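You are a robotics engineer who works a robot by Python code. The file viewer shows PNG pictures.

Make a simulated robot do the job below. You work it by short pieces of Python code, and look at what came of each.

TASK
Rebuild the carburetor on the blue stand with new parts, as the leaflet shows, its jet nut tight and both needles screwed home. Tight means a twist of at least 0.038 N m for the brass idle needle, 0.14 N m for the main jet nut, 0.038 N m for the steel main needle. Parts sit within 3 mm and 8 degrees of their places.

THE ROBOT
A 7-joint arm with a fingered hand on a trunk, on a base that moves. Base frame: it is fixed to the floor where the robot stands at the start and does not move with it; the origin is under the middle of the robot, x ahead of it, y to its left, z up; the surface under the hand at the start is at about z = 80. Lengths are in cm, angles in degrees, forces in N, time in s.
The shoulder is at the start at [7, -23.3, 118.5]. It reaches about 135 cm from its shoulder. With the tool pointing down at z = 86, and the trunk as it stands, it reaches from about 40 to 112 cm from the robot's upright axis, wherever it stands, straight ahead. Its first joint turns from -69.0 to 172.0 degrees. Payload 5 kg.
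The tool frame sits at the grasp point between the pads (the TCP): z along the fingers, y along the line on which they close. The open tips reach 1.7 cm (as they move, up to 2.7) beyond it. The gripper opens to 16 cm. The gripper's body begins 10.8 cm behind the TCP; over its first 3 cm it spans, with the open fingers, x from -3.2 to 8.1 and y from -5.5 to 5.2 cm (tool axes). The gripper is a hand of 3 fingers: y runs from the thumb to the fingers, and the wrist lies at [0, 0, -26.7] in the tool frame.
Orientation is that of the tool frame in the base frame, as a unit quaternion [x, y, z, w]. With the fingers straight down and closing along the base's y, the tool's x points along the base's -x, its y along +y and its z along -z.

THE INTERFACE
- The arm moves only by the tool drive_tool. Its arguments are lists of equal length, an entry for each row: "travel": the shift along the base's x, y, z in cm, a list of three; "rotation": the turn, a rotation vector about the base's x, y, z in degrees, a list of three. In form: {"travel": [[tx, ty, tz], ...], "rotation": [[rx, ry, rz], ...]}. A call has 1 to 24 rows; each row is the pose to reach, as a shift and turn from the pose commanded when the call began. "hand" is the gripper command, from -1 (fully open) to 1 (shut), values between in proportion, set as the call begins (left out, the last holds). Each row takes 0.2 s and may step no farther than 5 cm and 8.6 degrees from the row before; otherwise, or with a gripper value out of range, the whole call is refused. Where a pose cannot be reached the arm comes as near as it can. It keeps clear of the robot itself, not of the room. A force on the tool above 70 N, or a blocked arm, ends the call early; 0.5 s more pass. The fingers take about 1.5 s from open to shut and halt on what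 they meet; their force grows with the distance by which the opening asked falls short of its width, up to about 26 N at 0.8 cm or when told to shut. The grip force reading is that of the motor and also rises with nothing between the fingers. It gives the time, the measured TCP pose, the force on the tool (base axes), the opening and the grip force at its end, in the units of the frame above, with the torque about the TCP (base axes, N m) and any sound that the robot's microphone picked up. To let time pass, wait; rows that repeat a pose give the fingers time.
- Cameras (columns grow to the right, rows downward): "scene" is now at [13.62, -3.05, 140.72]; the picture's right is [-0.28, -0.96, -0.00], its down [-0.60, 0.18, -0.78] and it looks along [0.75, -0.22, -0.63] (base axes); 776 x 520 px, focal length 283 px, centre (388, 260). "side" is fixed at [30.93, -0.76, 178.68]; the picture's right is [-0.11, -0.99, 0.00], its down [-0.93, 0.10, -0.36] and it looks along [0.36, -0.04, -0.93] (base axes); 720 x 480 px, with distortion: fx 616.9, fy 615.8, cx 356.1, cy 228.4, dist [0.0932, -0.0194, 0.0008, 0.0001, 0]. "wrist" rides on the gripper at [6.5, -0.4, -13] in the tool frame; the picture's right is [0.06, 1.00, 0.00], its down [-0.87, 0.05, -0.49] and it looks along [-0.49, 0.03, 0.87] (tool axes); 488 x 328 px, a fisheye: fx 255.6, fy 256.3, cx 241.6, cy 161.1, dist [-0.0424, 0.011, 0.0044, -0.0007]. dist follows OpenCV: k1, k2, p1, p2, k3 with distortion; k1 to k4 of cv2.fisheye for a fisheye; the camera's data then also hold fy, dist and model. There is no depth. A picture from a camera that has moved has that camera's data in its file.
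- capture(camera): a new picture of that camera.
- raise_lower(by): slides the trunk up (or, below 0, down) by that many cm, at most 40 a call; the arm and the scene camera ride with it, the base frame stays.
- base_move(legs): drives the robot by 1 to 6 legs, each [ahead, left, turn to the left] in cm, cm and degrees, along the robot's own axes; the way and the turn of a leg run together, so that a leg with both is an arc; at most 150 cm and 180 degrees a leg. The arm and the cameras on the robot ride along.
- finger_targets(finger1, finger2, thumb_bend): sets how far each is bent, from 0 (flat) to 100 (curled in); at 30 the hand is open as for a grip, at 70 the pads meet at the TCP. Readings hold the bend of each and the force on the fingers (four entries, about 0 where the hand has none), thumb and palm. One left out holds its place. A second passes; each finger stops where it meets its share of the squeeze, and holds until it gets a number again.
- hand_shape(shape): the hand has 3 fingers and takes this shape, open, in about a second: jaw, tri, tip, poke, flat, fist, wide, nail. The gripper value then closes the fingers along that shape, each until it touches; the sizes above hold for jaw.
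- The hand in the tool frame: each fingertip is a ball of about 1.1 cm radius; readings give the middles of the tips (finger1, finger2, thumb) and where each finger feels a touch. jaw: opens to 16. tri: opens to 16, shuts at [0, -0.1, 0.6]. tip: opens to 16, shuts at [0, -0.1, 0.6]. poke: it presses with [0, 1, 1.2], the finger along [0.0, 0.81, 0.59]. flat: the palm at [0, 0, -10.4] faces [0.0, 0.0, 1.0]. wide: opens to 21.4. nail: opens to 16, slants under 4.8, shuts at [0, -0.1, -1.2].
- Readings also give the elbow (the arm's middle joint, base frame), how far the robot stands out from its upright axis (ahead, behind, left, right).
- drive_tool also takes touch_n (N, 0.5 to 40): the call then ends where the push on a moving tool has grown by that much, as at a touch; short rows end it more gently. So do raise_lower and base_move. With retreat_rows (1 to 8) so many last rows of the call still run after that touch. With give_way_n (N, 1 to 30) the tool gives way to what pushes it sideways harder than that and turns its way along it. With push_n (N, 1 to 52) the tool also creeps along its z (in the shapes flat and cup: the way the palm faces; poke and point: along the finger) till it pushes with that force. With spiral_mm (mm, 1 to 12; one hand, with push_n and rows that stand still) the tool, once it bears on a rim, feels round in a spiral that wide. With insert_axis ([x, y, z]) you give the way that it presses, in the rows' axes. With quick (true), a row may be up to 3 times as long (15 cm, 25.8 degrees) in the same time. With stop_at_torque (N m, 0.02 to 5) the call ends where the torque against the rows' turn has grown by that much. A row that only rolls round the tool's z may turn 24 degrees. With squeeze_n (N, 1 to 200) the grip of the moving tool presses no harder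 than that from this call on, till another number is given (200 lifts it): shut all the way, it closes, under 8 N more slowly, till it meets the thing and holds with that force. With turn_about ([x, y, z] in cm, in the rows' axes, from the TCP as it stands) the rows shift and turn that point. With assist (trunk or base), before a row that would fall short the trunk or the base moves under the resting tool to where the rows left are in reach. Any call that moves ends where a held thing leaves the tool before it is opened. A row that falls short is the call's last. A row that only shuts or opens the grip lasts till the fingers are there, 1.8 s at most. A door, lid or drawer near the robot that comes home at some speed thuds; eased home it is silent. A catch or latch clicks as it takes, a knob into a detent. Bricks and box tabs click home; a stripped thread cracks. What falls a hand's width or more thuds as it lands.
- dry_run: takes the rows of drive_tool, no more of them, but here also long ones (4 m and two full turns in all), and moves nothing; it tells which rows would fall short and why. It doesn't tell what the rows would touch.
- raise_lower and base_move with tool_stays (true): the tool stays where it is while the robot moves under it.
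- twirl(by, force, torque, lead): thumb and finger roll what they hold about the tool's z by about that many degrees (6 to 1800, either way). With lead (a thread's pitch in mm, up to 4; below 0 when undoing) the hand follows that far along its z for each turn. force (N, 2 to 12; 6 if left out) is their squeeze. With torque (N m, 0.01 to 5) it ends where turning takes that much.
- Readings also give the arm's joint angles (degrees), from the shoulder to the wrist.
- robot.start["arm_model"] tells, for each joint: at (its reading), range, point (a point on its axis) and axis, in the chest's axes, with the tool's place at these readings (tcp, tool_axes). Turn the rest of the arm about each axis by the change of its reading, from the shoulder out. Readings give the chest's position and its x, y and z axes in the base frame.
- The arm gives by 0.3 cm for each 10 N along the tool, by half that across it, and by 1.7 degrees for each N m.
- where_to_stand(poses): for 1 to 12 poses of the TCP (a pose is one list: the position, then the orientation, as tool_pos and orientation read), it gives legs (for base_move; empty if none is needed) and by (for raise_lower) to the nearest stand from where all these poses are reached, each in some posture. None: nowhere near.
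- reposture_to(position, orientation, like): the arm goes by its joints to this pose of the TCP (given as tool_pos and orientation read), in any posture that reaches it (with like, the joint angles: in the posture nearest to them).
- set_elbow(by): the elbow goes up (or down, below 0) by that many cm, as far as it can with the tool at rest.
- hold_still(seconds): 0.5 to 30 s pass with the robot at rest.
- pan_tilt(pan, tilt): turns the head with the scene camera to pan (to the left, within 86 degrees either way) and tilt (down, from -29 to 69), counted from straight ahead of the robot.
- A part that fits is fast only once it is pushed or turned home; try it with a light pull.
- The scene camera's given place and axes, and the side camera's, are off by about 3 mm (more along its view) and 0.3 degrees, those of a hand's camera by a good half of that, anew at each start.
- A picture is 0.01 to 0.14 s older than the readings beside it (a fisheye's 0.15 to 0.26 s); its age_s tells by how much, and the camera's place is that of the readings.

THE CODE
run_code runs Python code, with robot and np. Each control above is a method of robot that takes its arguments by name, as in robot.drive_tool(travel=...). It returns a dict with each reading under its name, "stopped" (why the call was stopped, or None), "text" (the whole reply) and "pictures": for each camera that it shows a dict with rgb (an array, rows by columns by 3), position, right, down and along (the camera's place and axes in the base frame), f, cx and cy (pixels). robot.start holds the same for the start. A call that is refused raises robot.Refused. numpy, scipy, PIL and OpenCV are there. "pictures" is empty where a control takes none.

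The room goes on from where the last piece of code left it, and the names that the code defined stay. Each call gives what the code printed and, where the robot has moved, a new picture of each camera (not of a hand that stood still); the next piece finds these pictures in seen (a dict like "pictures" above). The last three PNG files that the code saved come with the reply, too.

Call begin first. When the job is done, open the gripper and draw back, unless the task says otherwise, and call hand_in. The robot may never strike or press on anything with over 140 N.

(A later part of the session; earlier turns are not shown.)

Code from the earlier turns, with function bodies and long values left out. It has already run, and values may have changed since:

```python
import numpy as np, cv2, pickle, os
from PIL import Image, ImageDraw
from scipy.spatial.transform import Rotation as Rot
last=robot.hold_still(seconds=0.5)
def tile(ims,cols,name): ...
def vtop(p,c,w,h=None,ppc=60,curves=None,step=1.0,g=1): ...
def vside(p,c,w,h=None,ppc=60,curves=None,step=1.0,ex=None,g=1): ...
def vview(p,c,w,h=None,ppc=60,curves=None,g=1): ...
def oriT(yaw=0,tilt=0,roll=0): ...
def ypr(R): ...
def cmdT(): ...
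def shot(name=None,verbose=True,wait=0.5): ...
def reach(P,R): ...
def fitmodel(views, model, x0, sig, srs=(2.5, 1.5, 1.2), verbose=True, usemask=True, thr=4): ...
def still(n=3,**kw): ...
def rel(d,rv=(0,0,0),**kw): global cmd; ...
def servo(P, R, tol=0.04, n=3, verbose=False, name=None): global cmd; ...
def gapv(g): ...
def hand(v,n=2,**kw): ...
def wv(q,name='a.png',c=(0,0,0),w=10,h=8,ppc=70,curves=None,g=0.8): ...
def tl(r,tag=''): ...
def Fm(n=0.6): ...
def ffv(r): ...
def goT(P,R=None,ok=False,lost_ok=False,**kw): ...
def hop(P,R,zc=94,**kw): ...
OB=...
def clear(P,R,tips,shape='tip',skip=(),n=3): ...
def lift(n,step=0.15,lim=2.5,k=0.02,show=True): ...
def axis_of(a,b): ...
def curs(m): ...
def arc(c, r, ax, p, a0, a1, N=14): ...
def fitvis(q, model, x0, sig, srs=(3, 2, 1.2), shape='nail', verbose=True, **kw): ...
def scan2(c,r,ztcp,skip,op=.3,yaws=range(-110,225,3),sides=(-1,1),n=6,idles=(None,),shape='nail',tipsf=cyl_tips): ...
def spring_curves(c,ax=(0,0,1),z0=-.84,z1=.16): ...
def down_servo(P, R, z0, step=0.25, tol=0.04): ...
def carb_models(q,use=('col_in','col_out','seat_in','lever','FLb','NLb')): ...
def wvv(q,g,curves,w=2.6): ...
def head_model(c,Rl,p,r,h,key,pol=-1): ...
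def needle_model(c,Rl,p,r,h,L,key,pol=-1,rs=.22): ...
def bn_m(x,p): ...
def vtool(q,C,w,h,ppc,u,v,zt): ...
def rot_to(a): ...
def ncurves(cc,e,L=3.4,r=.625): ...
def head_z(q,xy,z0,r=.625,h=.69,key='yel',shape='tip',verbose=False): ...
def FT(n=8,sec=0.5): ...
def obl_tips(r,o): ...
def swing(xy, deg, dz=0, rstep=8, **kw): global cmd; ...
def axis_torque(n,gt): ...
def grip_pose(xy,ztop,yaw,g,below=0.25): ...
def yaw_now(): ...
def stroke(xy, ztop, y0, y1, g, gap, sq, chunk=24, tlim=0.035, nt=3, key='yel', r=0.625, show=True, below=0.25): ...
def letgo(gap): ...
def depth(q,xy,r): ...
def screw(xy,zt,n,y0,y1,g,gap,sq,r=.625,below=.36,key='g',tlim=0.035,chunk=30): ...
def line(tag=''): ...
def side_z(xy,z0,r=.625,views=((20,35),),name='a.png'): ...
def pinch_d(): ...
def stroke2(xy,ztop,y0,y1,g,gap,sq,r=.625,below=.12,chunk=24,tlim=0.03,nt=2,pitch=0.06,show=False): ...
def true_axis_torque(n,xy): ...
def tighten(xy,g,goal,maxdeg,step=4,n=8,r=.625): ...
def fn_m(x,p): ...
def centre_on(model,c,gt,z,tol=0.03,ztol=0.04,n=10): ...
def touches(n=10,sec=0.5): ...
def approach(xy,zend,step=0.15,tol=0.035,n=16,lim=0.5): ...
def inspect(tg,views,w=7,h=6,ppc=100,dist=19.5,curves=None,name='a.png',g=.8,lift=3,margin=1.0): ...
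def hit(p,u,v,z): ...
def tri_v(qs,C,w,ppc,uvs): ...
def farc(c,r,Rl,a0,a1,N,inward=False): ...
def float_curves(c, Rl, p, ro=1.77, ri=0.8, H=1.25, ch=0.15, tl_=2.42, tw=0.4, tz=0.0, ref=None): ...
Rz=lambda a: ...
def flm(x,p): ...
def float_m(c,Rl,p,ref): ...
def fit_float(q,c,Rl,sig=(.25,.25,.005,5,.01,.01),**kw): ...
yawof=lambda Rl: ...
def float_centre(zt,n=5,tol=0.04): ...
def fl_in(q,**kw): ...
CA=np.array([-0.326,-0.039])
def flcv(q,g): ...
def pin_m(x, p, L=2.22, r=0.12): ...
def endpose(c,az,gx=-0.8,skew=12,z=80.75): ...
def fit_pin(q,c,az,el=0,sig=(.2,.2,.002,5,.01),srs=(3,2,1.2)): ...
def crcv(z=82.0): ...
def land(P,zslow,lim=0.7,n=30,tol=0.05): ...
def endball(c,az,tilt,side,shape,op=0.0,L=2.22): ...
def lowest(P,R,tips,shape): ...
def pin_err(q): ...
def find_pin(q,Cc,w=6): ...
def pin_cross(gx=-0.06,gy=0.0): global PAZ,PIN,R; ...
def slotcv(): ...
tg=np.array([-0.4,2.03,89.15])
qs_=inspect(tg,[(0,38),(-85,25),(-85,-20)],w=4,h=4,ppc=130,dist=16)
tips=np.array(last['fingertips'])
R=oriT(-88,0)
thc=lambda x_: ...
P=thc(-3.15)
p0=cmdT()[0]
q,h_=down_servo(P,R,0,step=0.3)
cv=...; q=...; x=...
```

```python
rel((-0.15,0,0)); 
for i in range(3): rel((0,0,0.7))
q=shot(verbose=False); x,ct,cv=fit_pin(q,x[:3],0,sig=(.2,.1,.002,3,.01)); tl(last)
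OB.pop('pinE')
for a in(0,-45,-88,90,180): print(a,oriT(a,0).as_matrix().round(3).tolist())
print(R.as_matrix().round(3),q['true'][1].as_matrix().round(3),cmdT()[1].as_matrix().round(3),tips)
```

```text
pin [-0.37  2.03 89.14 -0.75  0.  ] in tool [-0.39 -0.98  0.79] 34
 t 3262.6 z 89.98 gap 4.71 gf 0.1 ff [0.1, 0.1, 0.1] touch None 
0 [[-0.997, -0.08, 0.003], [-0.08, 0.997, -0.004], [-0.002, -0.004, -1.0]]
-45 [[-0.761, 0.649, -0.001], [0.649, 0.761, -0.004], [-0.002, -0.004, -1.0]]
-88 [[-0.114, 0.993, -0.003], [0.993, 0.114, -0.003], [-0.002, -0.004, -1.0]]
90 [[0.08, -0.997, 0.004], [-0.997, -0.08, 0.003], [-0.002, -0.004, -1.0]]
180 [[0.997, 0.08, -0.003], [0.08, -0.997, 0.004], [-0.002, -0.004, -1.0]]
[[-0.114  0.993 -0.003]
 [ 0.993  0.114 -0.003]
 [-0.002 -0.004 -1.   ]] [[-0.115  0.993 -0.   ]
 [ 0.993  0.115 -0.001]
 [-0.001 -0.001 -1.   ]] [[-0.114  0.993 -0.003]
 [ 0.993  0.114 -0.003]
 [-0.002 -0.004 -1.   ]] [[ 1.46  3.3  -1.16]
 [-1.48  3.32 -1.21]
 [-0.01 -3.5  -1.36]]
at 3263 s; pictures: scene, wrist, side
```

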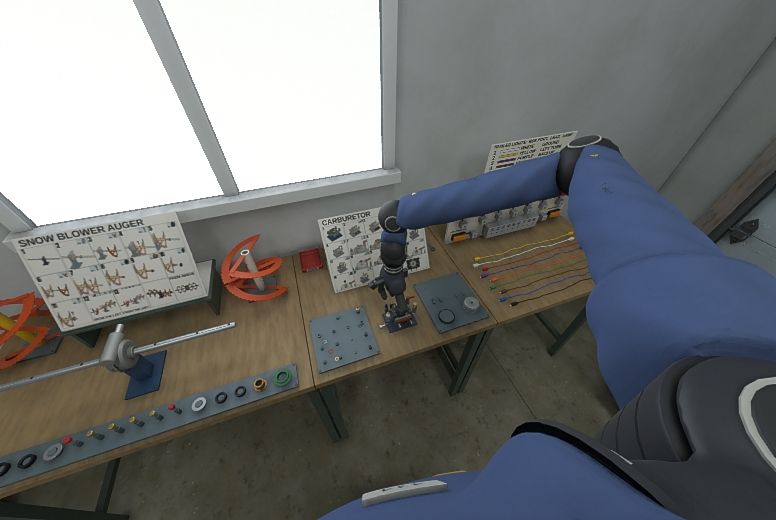

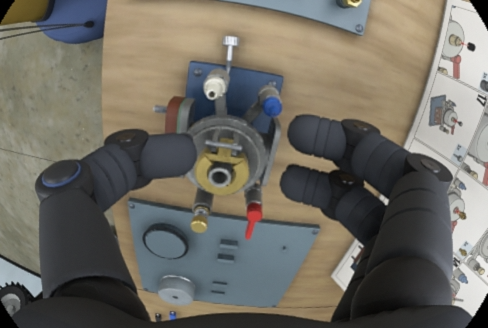

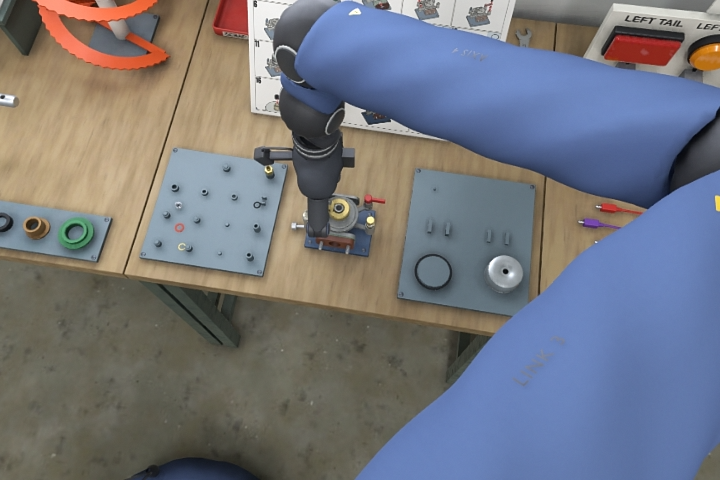

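```python
R0=Rot.from_rotvec([0,180,0],degrees=True); print(oriT(0,25).as_rotvec(degrees=True),ypr(cmdT()[1]))
import types,dis
def gl(code):
    s={i.argval for i in dis.get_instructions(code) if i.opname=='LOAD_GLOBAL'}
    for k in code.co_consts:
        if isinstance(k,types.CodeType): s|=gl(k)
    return s
use={}
for k,f_ in list(globals().items()):
    if isinstance(f_,types.FunctionType) and f_.__globals__ is globals():
        for n_ in gl(f_.__code__):
            if n_ in globals() and not callable(globals()[n_]) and not isinstance(globals()[n_],types.ModuleType): use.setdefault(n_,[]).append(k)
for n_,v in use.items(): print(n_,v[:6],str(globals()[n_])[:50].replace('\n',' '))
```

```text
[  0. 155.   0.] [-83.43   0.14  -0.22]
last ['pose', 'cap', 'chest', 'survey', 'loc', 'reach'] {'stopped': None, 'text': 'time: 3262.6\ntool_pos:
TM ['brief', 'go', 'W', 'T', 'settle', 'toT'] [[ 0.964  0.265  0.   ]  [-0.265  0.964  0.   ]  [
KNOWN ['brief', 'press_thumb'] {'torque', 'chest axes', 'arm_model', 'fingertips'
R0 ['ori', 'ypr'] Rotation.from_matrix(array([[-1.,  0.,  0.],      
ang ['ori'] -0.26790804018112957
robot ['call', 'dry', 'cap'] <__main__.Robot object at 0x7f3c361b4980>
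HEARD ['call', 'cap'] [(1282.6, 'snap')]
cmd ['go', 'settle', 'cmdT', 'goT', 'descend', 'rel'] (array([71.029, -0.25 , 89.862]), Rotation.from_ma
PICS ['cap', 'survey'] {'L0': {'position': array([ 84.63,   4.77, 108.49]
e2 ['leafpt', 'top'] [0.265 0.964 0.   ]
BL ['leafpt'] [ 2.313 24.16  82.05 ]
lu ['leafpt'] [ 0.482 -0.132  0.866]
CAM ['leafpose', 'viewpose'] [  6.5  -0.4 -13. ]
AM ['fk'] {'at': [-13.7, 141.3, 26.27, 120.8, -62.56, 42.66,
jp ['fk'] [[  6.67 -14.01   0.13]  [  6.67 -22.8    0.17]  [
ja ['fk'] [[ 0.    -1.     0.004]  [-0.972  0.001  0.234]  [
TA ['fk'] [[-1.     0.001  0.005]  [ 0.001  1.    -0.008]  [
jat ['fk'] [-13.7  141.3   26.27 120.8  -62.56  42.66  60.48]
jr ['ik'] [[ -66.  170.]  [ -23.  147.]  [-147.  147.]  [   
qB ['ikw'] [  85.   47. -107.  112.  -72.  -10.   64.]
O ['W', 'T'] [69.85 -2.5   0.  ]
e1 ['top'] [ 0.964 -0.265  0.   ]
RT ['toT', 'oriT', 'cmdT', 'readT', 'goT', 'viewT'] Rotation.from_matrix(array([[ 0.964,  0.265,  0.  
TOOLC ['compc'] [ 0.42  0.4  14.5 ]
FE ['seed', 'loc', 'off'] [{'X': array([ 9.668, 31.393, 80.875]), 'n': array
KF ['seed', 'best_views', 'showmap'] {'L0': {'position': array([ 12.621,  11.076, 108.5
HE ['cam2tool', 'tool2cam', 'loc'] [ 0.108  0.134  0.234 -0.002 -0.001  0.001]
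MR ['cam2tool', 'tool2cam', 'loc'] Rotation.from_matrix(array([[ 0.062, -0.869, -0.49
MT ['cam2tool', 'tool2cam', 'loc'] [  6.527  -0.419 -13.032]
SH ['shot'] {'D0': {'position': array([-19.522,  -0.662,  94.9
GT ['gpose', 'gstate', 'spose', 'servo_part', 'lower', 'insert'] (array([ 0.012,  0.14 , -1.33 ]), Rotation.from_ma
G ['front_models', 'carb_models'] {'col_in': array([-0.323, -0.039, 89.508,  0.474])
RM ['spose'] Rotation.from_matrix(array([[ 0.008, -0.025,  1.  
OB ['inspect', 'clear', 'clear_many'] {'jet': (7.5, 13.75, 0.82, 83.25), 'spr1': (np.flo
HUB ['lgrip', 'carb_models'] [ 2.858 -4.26  87.885]
RFI ['oblique', 'balls', 'depth', 'stroke2', 'tighten'] 0.92
RTH ['oblique', 'balls', 'depth', 'stroke2', 'tighten'] 1.03
BD ['blue_m'] [np.float64(1.000235594126241), np.float64(0.21019
WD ['white_m'] [np.float64(1.3654911661540652), np.float64(0.3317
ys ['cmap', 'showmap'] [31.  30.5 30.  29.5 29.  28.5 28.  27.5 27.  26.5
XY ['cmap'] [[ 9.  31. ]  [ 9.  30.5]  [ 9.  30. ]  ...  [-9.5
xs ['cmap', 'showmap'] [ 9.   8.5  8.   7.5  7.   6.5  6.   5.5  5.   4.5
TH ['thumb_at', 'push_path'] [ 0.  -3.2  0.5]
PV ['push_path'] [array([[[108, 122, 132],         [107, 121, 132],
fref ['flm'] (array([  8.  , -25.55,  82.05]), Rotation.from_ma
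FLT ['float_centre'] [  8.026 -25.534  82.05 ]
R ['float_centre', 'pin_cross', 'thc'] Rotation.from_matrix(array([[-0.114,  0.993, -0.00
FLyaw ['float_centre'] 99.0
gF ['float_centre'] [0.   0.22 0.  ]
GT0 ['fl_in'] (array([ 0.002,  0.176, -1.33 ]), Rotation.from_ma
PIN ['pin_cross', 'pin_err'] [ 7.42  27.534 80.955]
PAZ ['pin_cross', 'pin_err'] 20.06313719941724
tips ['thc'] [[ 1.46  3.3  -1.16]  [-1.48  3.32 -1.21]  [-0.01
at 3263 s; pictures: none, as the robot has not moved
```

```python
OB['pinH']=(-0.35,2.05,1.1,89.3)
goT(cmdT()[0]+[0,0,4]); goT(cmdT()[0],oriT(0,0)); BRc=np.array([-5.85,-16.54,81.9])
qs_b=inspect(BRc,[(0,35),(90,30),(180,-22)],w=8,h=8,ppc=66,dist=18)
tile([vview(q,BRc,8,8,66,None,g=.7) for q in qs_b],3,'b.png')
print([(q_['position'].round(1),q_['nf']) for q_ in qs_b])
```

```text
[(array([-22. , -17. ,  89.9]), 22), (array([ -5.5, -31.7,  91. ]), 6), (array([ -3.7, -16. ,  99.6]), 8)]
at 3283 s; pictures: scene, wrist, side, a.png, b.png
```

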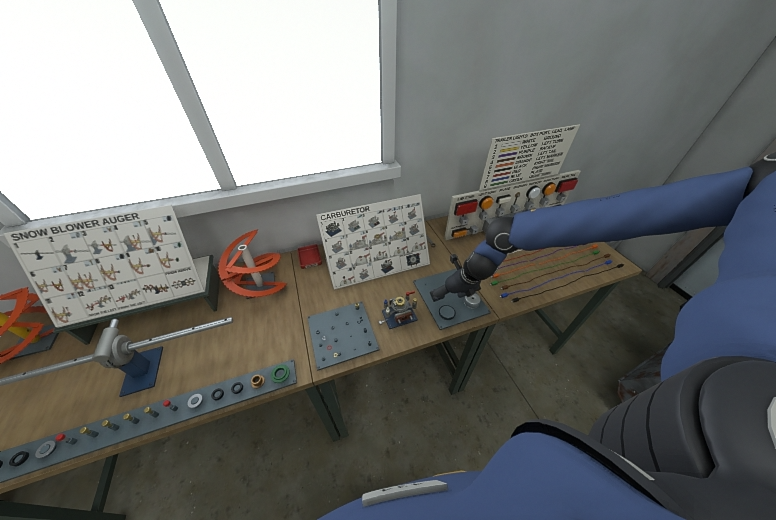

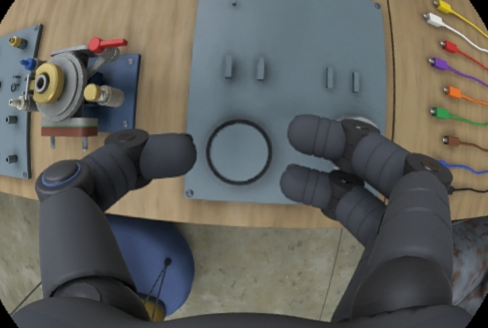

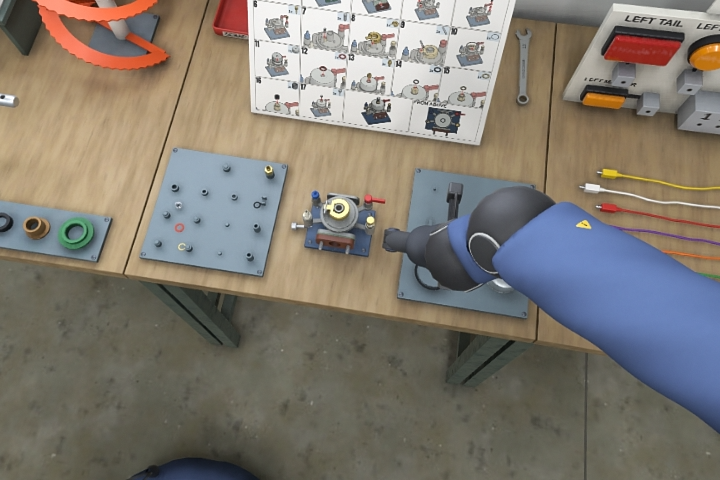

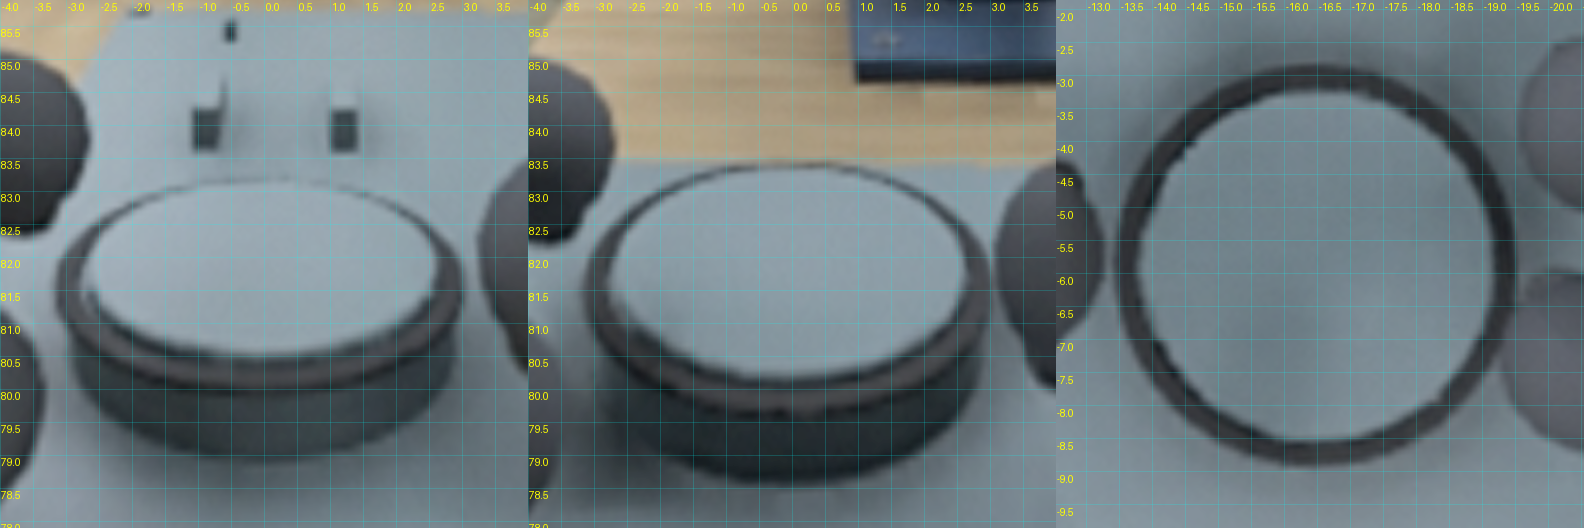

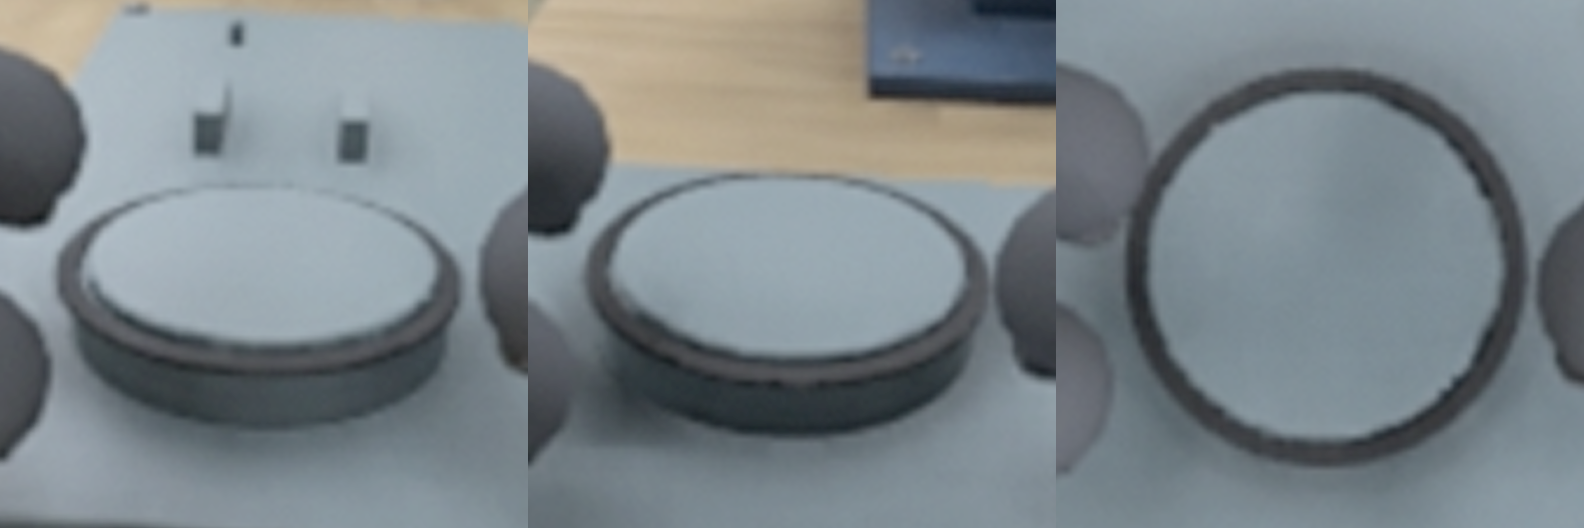

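```python
def br_model(x,p):
    c=np.array([x[0],x[1],x[2]]); ax=np.array([0,0,1.]); v=p['position']-c; el=np.degrees(np.arcsin(v[2]/np.linalg.norm(v)))
    cs=np.array([x[4],x[5],x[6]])
    if el>70: return [arc(c,x[3],ax,p,0,355,60)+(1,'g'),arc(cs,x[7],ax,p,0,355,60)+(-1,'g')]
    return [arc(c,x[3],ax,p,75,140,14)+(1,'g'),arc(c,x[3],ax,p,220,285,14)+(1,'g'),arc(cs,x[7],ax,p,-130,130,50)+(-1,'g'),arc(c,x[3],ax,p,-50,50,24)+(-1,'g')]
for qq in([qs_b[2]],[qs_b[0]],[qs_b[1]],qs_b):
    xb=fitmodel(qq,br_model,[-5.85,-16.5,81.85,3.03,-5.85,-16.5,82.05,2.6],[.2,.2,.1 if len(qq)>1 or qq[0] is not qs_b[2] else .01,.1,.2,.2,.02,.1],srs=(3,2,1.2))
tile([vview(q,BRc,8,8,66,curs(br_model(xb,q)),g=.7) for q in qs_b],3,'b.png')
goT(np.r_[cmdT()[0][:2],90],oriT(180,0))
for g_ in(5.2,5.7,6.3,7.0):
    r=hand(gapv(g_),4,squeeze_n=3); print(g_,r['finger_gap'],r['fingertips'],r['bend'])
q=shot(verbose=False); Image.fromarray(q['rgb']).resize((976,656),Image.LANCZOS).save('a.png')
```

```text
fit [ -5.876 -16.473  81.85    3.057  -5.852 -16.497  82.05    2.63 ] n 116 med 0.11
  fit [ -5.794 -16.466  81.888   3.049  -5.858 -16.503  82.05    2.607] n 102 med 0.13
  fit [ -5.908 -16.433  81.884   3.045  -5.895 -16.57   82.049   2.637] n 39 med 0.08
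  fit [ -5.869 -16.471  81.925   3.042  -5.857 -16.498  82.053   2.624] n 255 med 0.15
5.2 5.1 [[1.49, 3.57, -0.9], [-1.49, 3.67, -0.89], [0.03, -3.79, -0.96]] [60.0, 60.0, 46.0]
5.7 5.49 [[1.52, 3.88, -0.58], [-1.45, 3.89, -0.66], [-0.1, -4.08, -0.7]] [58.0, 58.0, 45.0]
6.3 6.28 [[1.47, 4.17, 0.11], [-1.54, 4.16, 0.03], [-0.01, -4.3, -0.19]] [55.0, 55.0, 44.0]
7.0 7.01 [[1.54, 4.54, 0.5], [-1.44, 4.48, 0.52], [-0.01, -4.66, 0.41]] [53.0, 53.0, 51.0]
at 3289 s; pictures: scene, wrist, side, b.png, a.png
```

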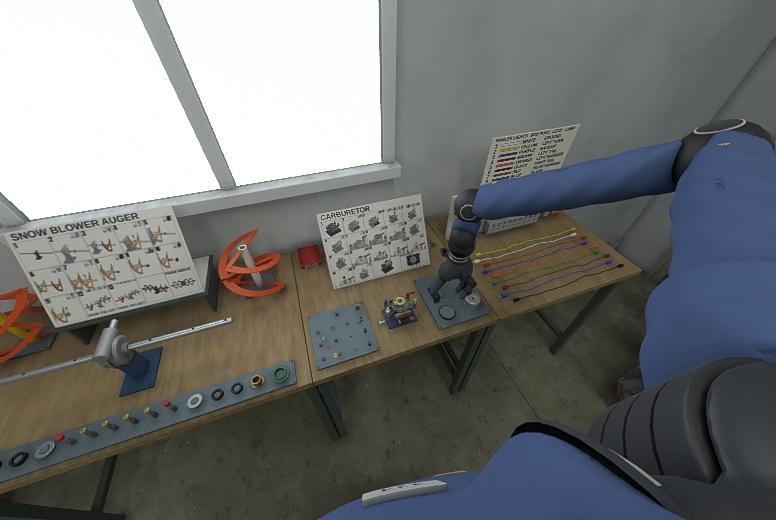

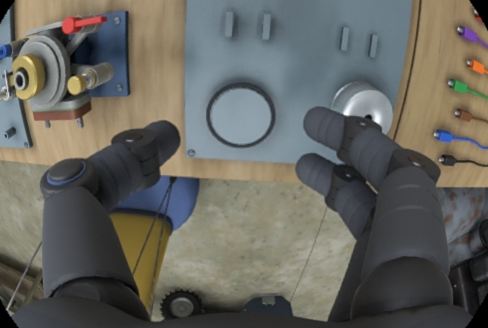

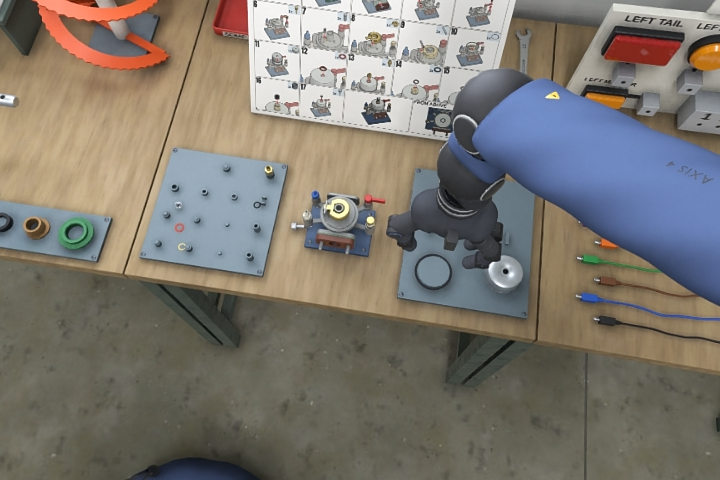

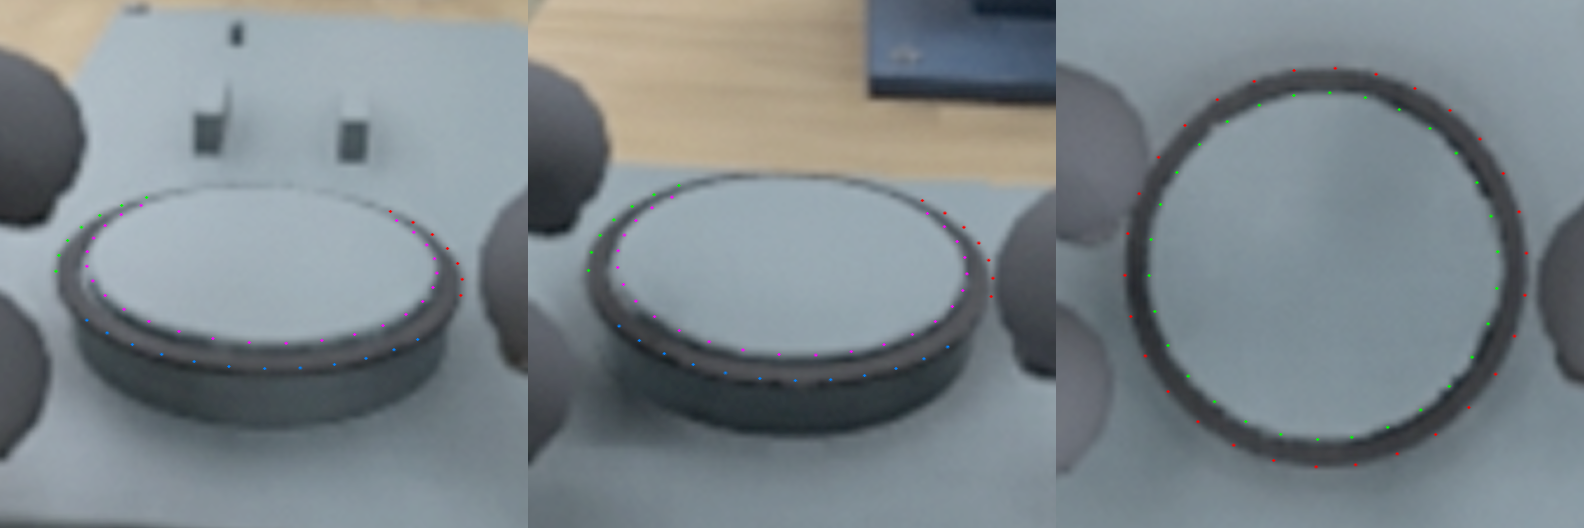

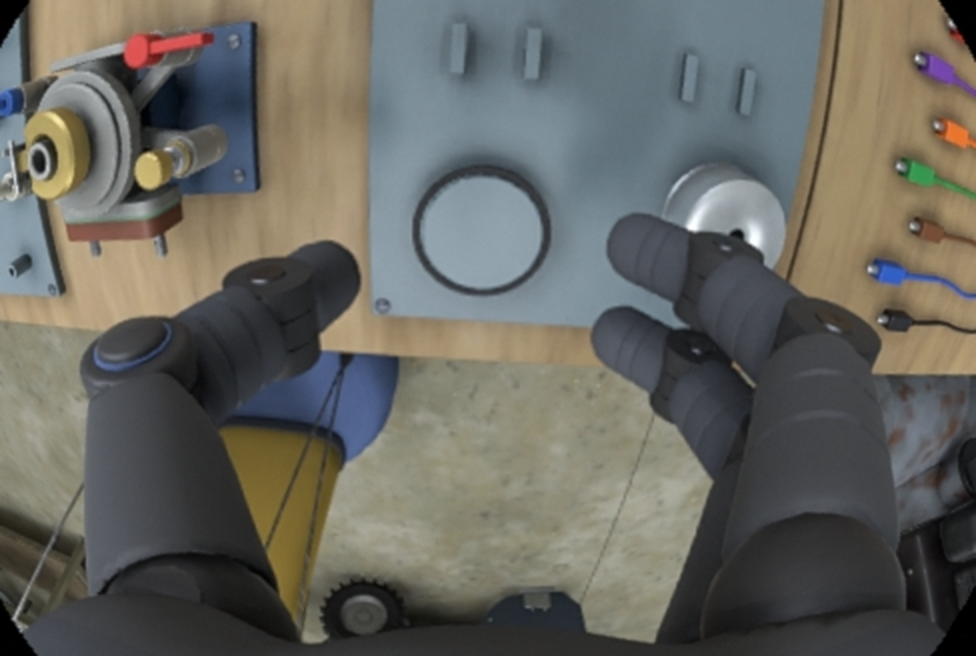

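```python
BR=np.array([-5.87,-16.47,81.85]); hand(gapv(5.5),4,squeeze_n=4); print(last['fingertips'],last['finger_gap'])
R=oriT(90,0); gB=np.array([0,0.1,-0.12]); P=BR-R.apply(gB)
print(clear(P,R,last['fingertips'],'nail',skip=('bring',)),reach(P,R))
Pd=np.r_[CA,87.4]-R.apply(gB); print(clear(Pd,R,last['fingertips'],'nail',skip=('rim','plate')))
def bro_m(x,p): return [arc(x[:3],3.05,axis_of(x[3],x[4]),p,70,290,70)+(1,'g')]
hop(P+[0,0,4],R,zc=88); q=servo(P+[0,0,1.8],R,n=2,tol=0.06)
def br_in(q,c,model,sig=(.2,.2,.002,.01,.01)):
    x,m=fitvis(q,model,[*c,0,0],sig,verbose=False); ct=q['true'][1].inv().apply(x[:3]-q['true'][0]); print('  ring',x.round(2),'in tool',ct.round(2),q['nf']); return x,ct,curs(m(x,q))
for zt in(1.0,0.5,0.25):
    for i in range(4):
        q=shot(verbose=False); x,ct,cv=br_in(q,BR,bro_m); e=R.apply(ct-gB-[0,0,zt])
        if np.abs(e).max()<0.06: break
        r=rel(e*0.8)
    tl(last)
wv(q,'a.png',c=(0,0,0),w=11,h=8,ppc=100,g=.6,curves=cv);
```

```text
[[1.53, 3.78, -0.62], [-1.49, 3.72, -0.63], [0.03, -4.03, -0.79]] 5.55
[(0.51, 'rail00', 'th'), (0.51, 'rail10', 'th'), (0.89, 'rail01', 'th')] (array([ 68.,  62., -98., 104., -66., -16., -51.]), np.True_, np.float64(18.4))
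[(0.4, 'spacer1', 'f1'), (0.42, 'spacer0', 'f1'), (0.45, 'spacer2', 'f1')]
Traceback (most recent call last):
  File "code230", line 8, in br_in
    x,m=fitvis(q,model,[*c,0,0],sig,verbose=False); ct=q['true'][1].inv().apply(x[:3]-q['true'][0]); print('  ring',x.round(2),'in tool',ct.round(2),q['nf']); return x,ct,curs(m(x,q))
        ~~~~~~^^^^^^^^^^^^^^^^^^^^^^^^^^^^^^^^^^^^
  File "code128", line 9, in fitvis
    for P,N,pol,key in model(np.array(x0,float),q):
                       ~~~~~^^^^^^^^^^^^^^^^^^^^^^
  File "code230", line 5, in bro_m
    def bro_m(x,p): return [arc(x[:3],3.05,axis_of(x[3],x[4]),p,70,290,70)+(1,'g')]
                            ~~~^^^^^^^^^^^^^^^^^^^^^^^^^^^^^^^^^^^^^^^^^^^
  File "code111", line 3, in arc
    ax=np.array(ax,float); c=np.array(c,float); v=p['position']-c; v-=ax*(v@ax); v/=np.linalg.norm(v); s=np.cross(ax,v)
ValueError: setting an array element with a sequence.
at 3299 s; pictures: scene, wrist, side
```

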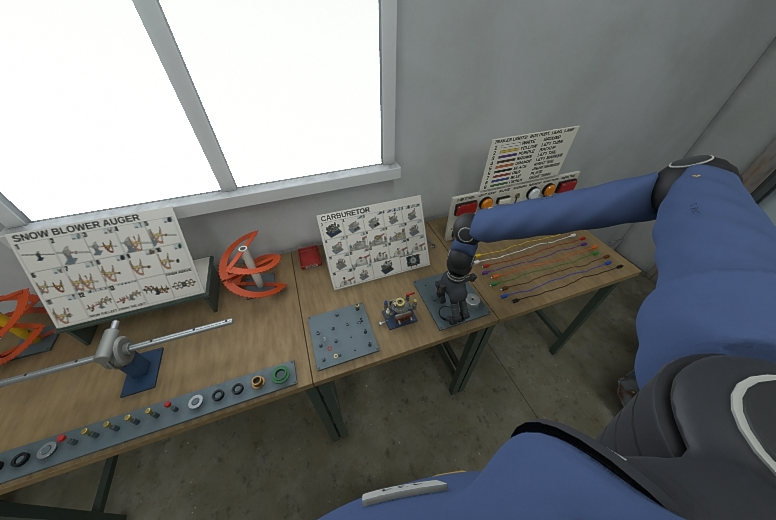

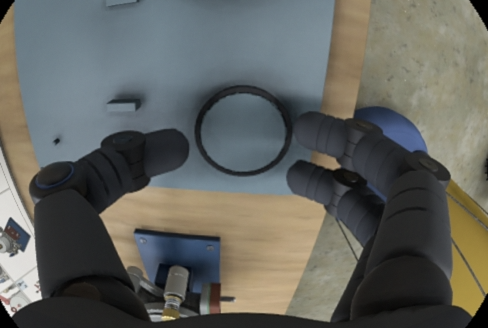

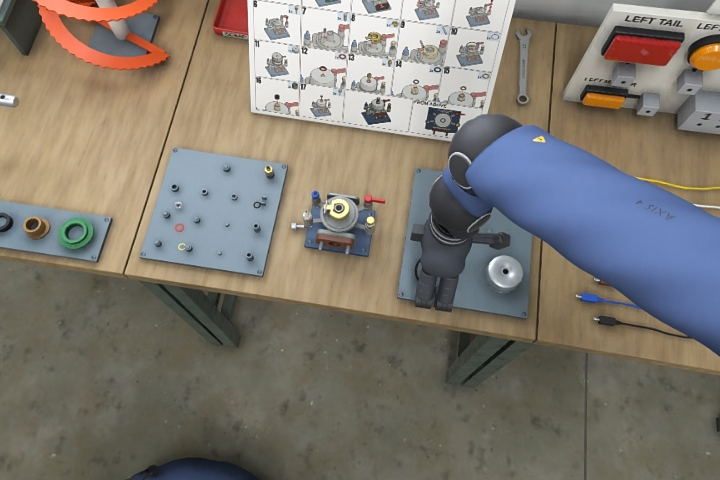

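```python
axv=lambda x:axis_of(x[3],x[4]).apply([0,0,1])
def bro_m(x,p): return [arc(x[:3],3.05,axv(x),p,70,290,70)+(1,'g'),arc(x[:3]+[0.012,-0.027,0.2],2.62,axv(x),p,0,355,72)+(-1,'g')]
for zt in(1.0,0.5,0.25):
    for i in range(4):
        q=shot(verbose=False); x,ct,cv=br_in(q,BR,bro_m); e=R.apply(ct-gB-[0,0,zt])
        if np.abs(e).max()<0.06: break
        r=rel(e*0.8)
    tl(last)
wv(q,'a.png',c=(0,0,0),w=11,h=8,ppc=100,g=.6,curves=cv);
```

```text
ring [ -5.91 -16.47  81.85   0.     0.  ] in tool [-0.    0.17  1.62] 14
  ring [ -5.91 -16.47  81.85   0.     0.  ] in tool [-0.    0.07  1.03] 14
  ring [ -5.9  -16.47  81.85   0.     0.  ] in tool [0.   0.16 0.88] 13
 t 3302.1 z 82.84 gap 5.55 gf 0.0 ff [0.1, 0.0, 0.0] touch None 
  ring [ -5.9  -16.48  81.85   0.     0.  ] in tool [0.   0.16 0.87] 13
  ring [ -5.92 -16.47  81.85   0.    -0.  ] in tool [-0.    0.08  0.47] 12
  ring [ -5.92 -16.52  81.91   0.     0.  ] in tool [-0.03  0.11  0.29] 10
  ring [ -5.91 -16.48  81.85   0.     0.  ] in tool [0.   0.15 0.42] 11
 t 3305.7 z 82.27 gap 5.55 gf 0.1 ff [0.1, 0.1, 0.0] touch None 
  ring [ -5.9  -16.48  81.85   0.     0.  ] in tool [0.01 0.15 0.42] 11
  ring [ -5.9  -16.48  81.85   0.     0.  ] in tool [-0.01  0.06  0.17] 10
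 t 3307.2 z 82.09 gap 5.55 gf 0.1 ff [0.0, 0.0, 0.0] touch None
at 3307 s; pictures: scene, wrist, side, a.png
```

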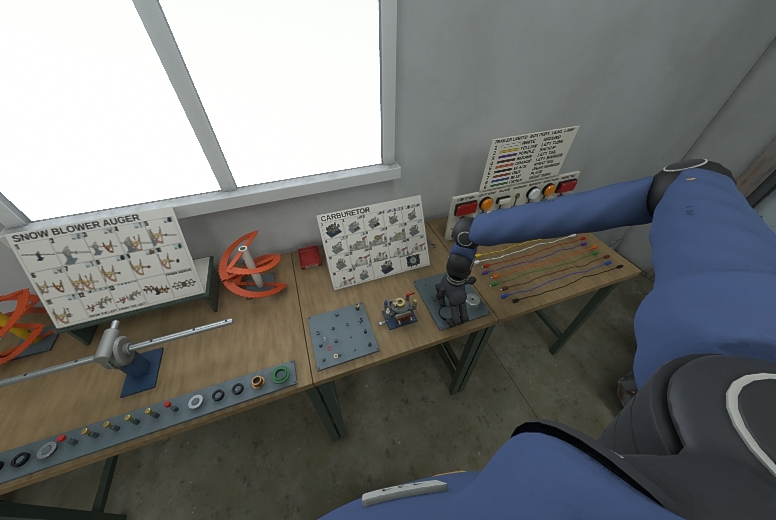

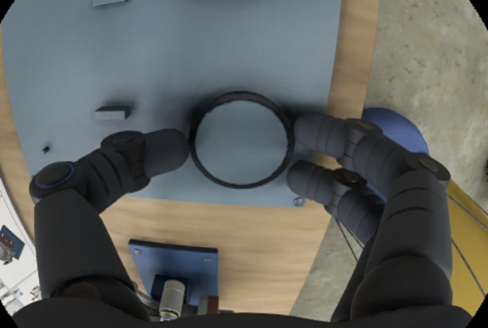

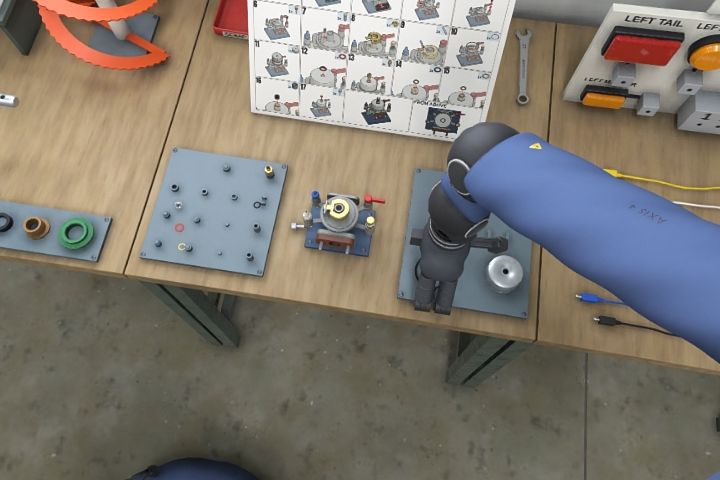

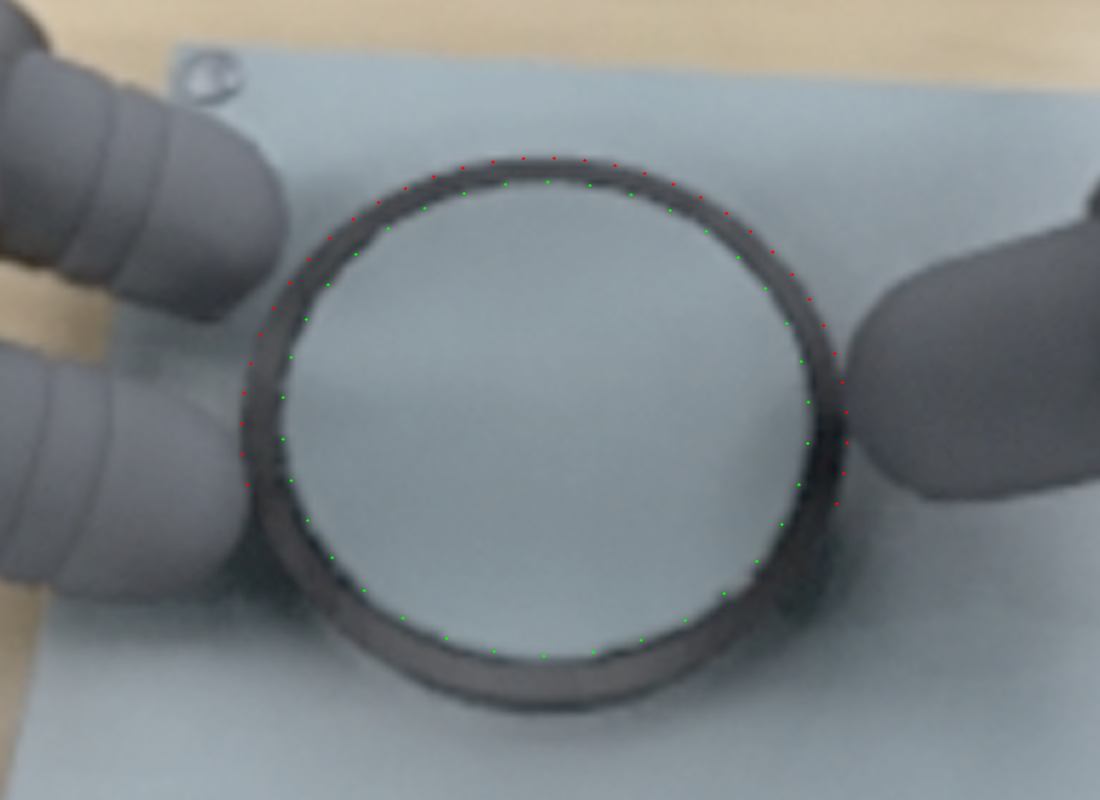

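```python
BR=np.array([-5.905,-16.475,81.85])
for i in range(8):
    q=shot(verbose=False); x,ct,cv=br_in(q,BR,bro_m); e=R.apply(ct-gB); print(ffv(last),last.get('touch'))
    if np.abs(e).max()<0.045 or ffv(last).max()>0.8: break
    r=rel(np.clip(e*0.7,-.12,.12))
r=still(8,hand=1,squeeze_n=4); tl(r); print(r['fingertips'],Fm(0.6).round(1)); print(touches(3))
q=shot(verbose=False); x,ct,cv=br_in(q,BR,bro_m)
wv(q,'a.png',c=(0,0,0),w=11,h=8,ppc=100,g=.6,curves=cv);
```

```text
ring [ -5.9  -16.48  81.85   0.     0.  ] in tool [-0.02  0.06  0.17] 10
[0.1 0.1 0. ] None
  ring [ -5.92 -16.47  81.85   0.     0.  ] in tool [0.03 0.1  0.07] 11
[0.1 0.  0. ] None
  ring [ -5.91 -16.49  81.85   0.     0.  ] in tool [-0.05  0.1  -0.06] 12
[0.  0.1 0. ] None
  ring [ -5.94 -16.49  81.85  -0.     0.  ] in tool [ 0.07  0.06 -0.18] 14
[0.1 0.  0. ] None
  ring [ -5.87 -16.47  81.85  -0.    -0.  ] in tool [-0.04  0.13 -0.14] 13
[0.1 0.  0. ] None
 t 3313.6 z 81.75 gap 4.71 gf 4.1 ff [3.1, 1.5, 3.6] touch [[1.07, 2.78, -0.2], [-1.09, 2.94, -0.18], [0.18, -2.99, -0.1]] 
[[1.54, 3.23, -1.25], [-1.52, 3.32, -1.22], [0.08, -3.64, -1.2]] [-0.6 -0.6  0.5]
(array([[ 1.16 ,  2.827, -0.17 ],
       [-1.07 ,  2.933, -0.203],
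       [ 0.233, -3.033, -0.1  ]]), array([3.2  , 1.5  , 3.733]))
  ring [ -5.86 -16.47  81.85   0.     0.  ] in tool [-0.05  0.1  -0.13] 14
at 3316 s; pictures: scene, wrist, side, a.png
```

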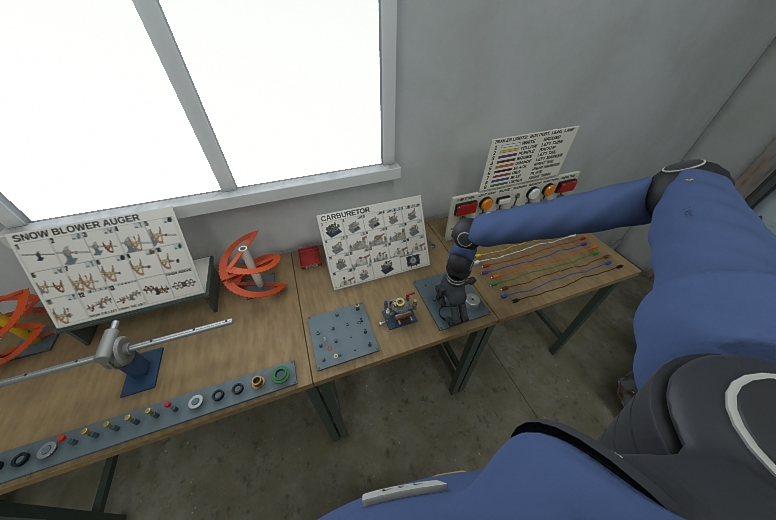

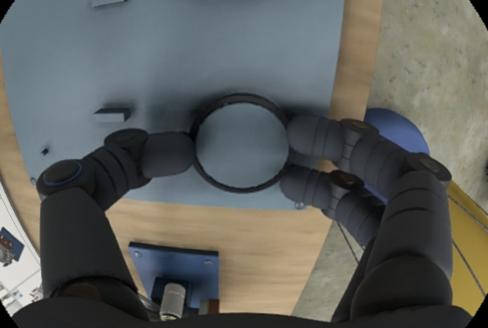

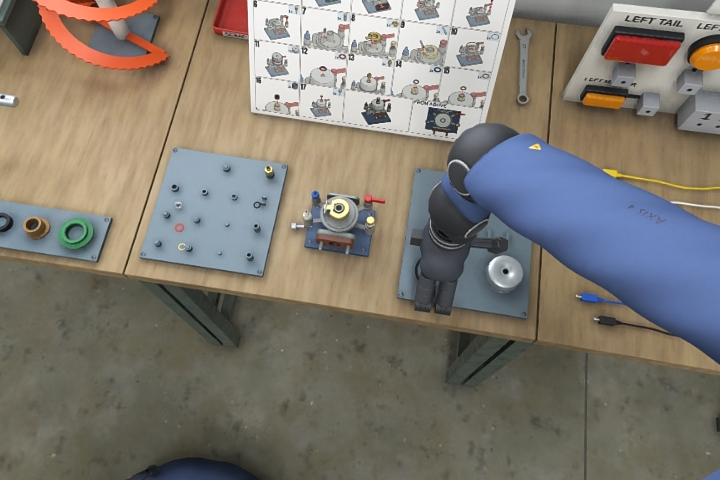

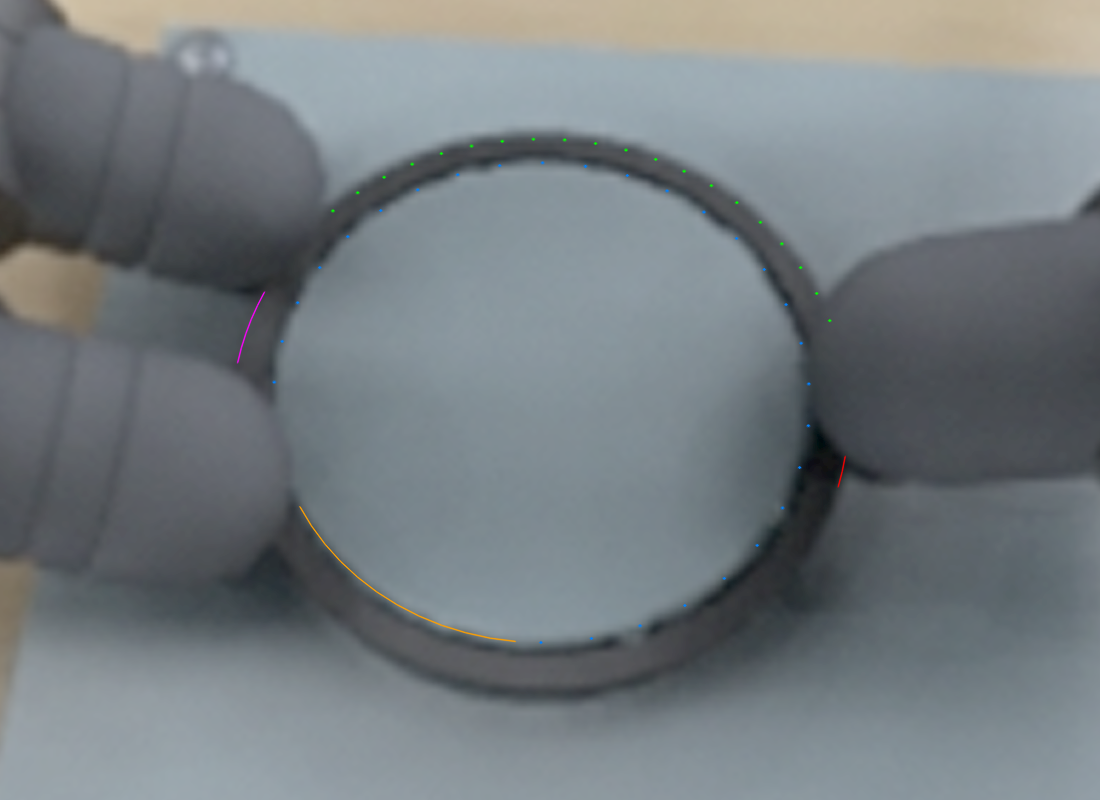

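```python
for i in range(3):
    rel((0,0,-0.05)); F=Fm(0.6); print(F.round(1),ffv(last),last.get('touch'),last['finger_gap'])
    if F[2]>2.5: break
print(touches(3),last['fingertips'])
ok=lift(6,0.12); print(touches(3),last['fingertips'])
q=shot(verbose=False); wv(q,'a.png',c=(0,0,0),w=11,h=8,ppc=100,g=.6);
```

```text
[-0.7 -0.8  1.2] [4.1 1.6 3.9] [[1.23, 2.79, -0.31], [-1.01, 2.9, -0.19], [0.07, -2.89, -0.15]] 4.71
[-1.  -1.7  1.5] [4.9 1.8 4.6] [[1.25, 2.81, -0.31], [-1.01, 2.88, -0.24], [0.11, -2.84, -0.24]] 4.7
[-1.  -1.5  1.6] [4.9 1.9 4.6] [[1.2, 2.81, -0.31], [-0.97, 2.92, -0.19], [0.06, -2.94, -0.17]] 4.7
(array([[ 1.19 ,  2.78 , -0.333],
       [-1.033,  2.933, -0.167],
       [ 0.103, -2.853, -0.217]]), array([4.933, 1.9  , 4.6  ])) [[1.46, 3.3, -1.16], [-1.52, 3.32, -1.22], [0.08, -3.64, -1.2]]
0 [ -5.66 -16.51  81.72] F [-1.6 -1.4 -0.2] [4.6 1.8 5. ] gap 4.72   
1 [ -5.79 -16.47  81.82] F [-1.  -2.  -0.9] [4.2 2.2 6.7] gap 4.69   
2 [ -5.8  -16.57  81.99] F [-0.  -0.   0.1] [4.6 1.7 6.1] gap 4.69   
3 [ -5.99 -16.55  82.09] F [ 0.1 -0.3  0.1] [4.5 1.7 6. ] gap 4.69   
4 [ -5.73 -16.55  82.32] F [ 0.1 -0.  -0.3] [4.6 1.7 6. ] gap 4.69   
5 [ -5.73 -16.48  82.48] F [-0.4  0.1 -0.2] [4.7 1.7 6. ] gap 4.69   
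(array([[ 1.127,  2.797, -0.173],
       [-1.107,  2.94 , -0.307],
       [ 0.19 , -2.953, -0.117]]), array([4.6  , 1.7  , 5.967])) [[1.44, 3.13, -1.19], [-1.52, 3.32, -1.22], [0.08, -3.64, -1.2]]
at 3329 s; pictures: scene, wrist, side, a.png
```

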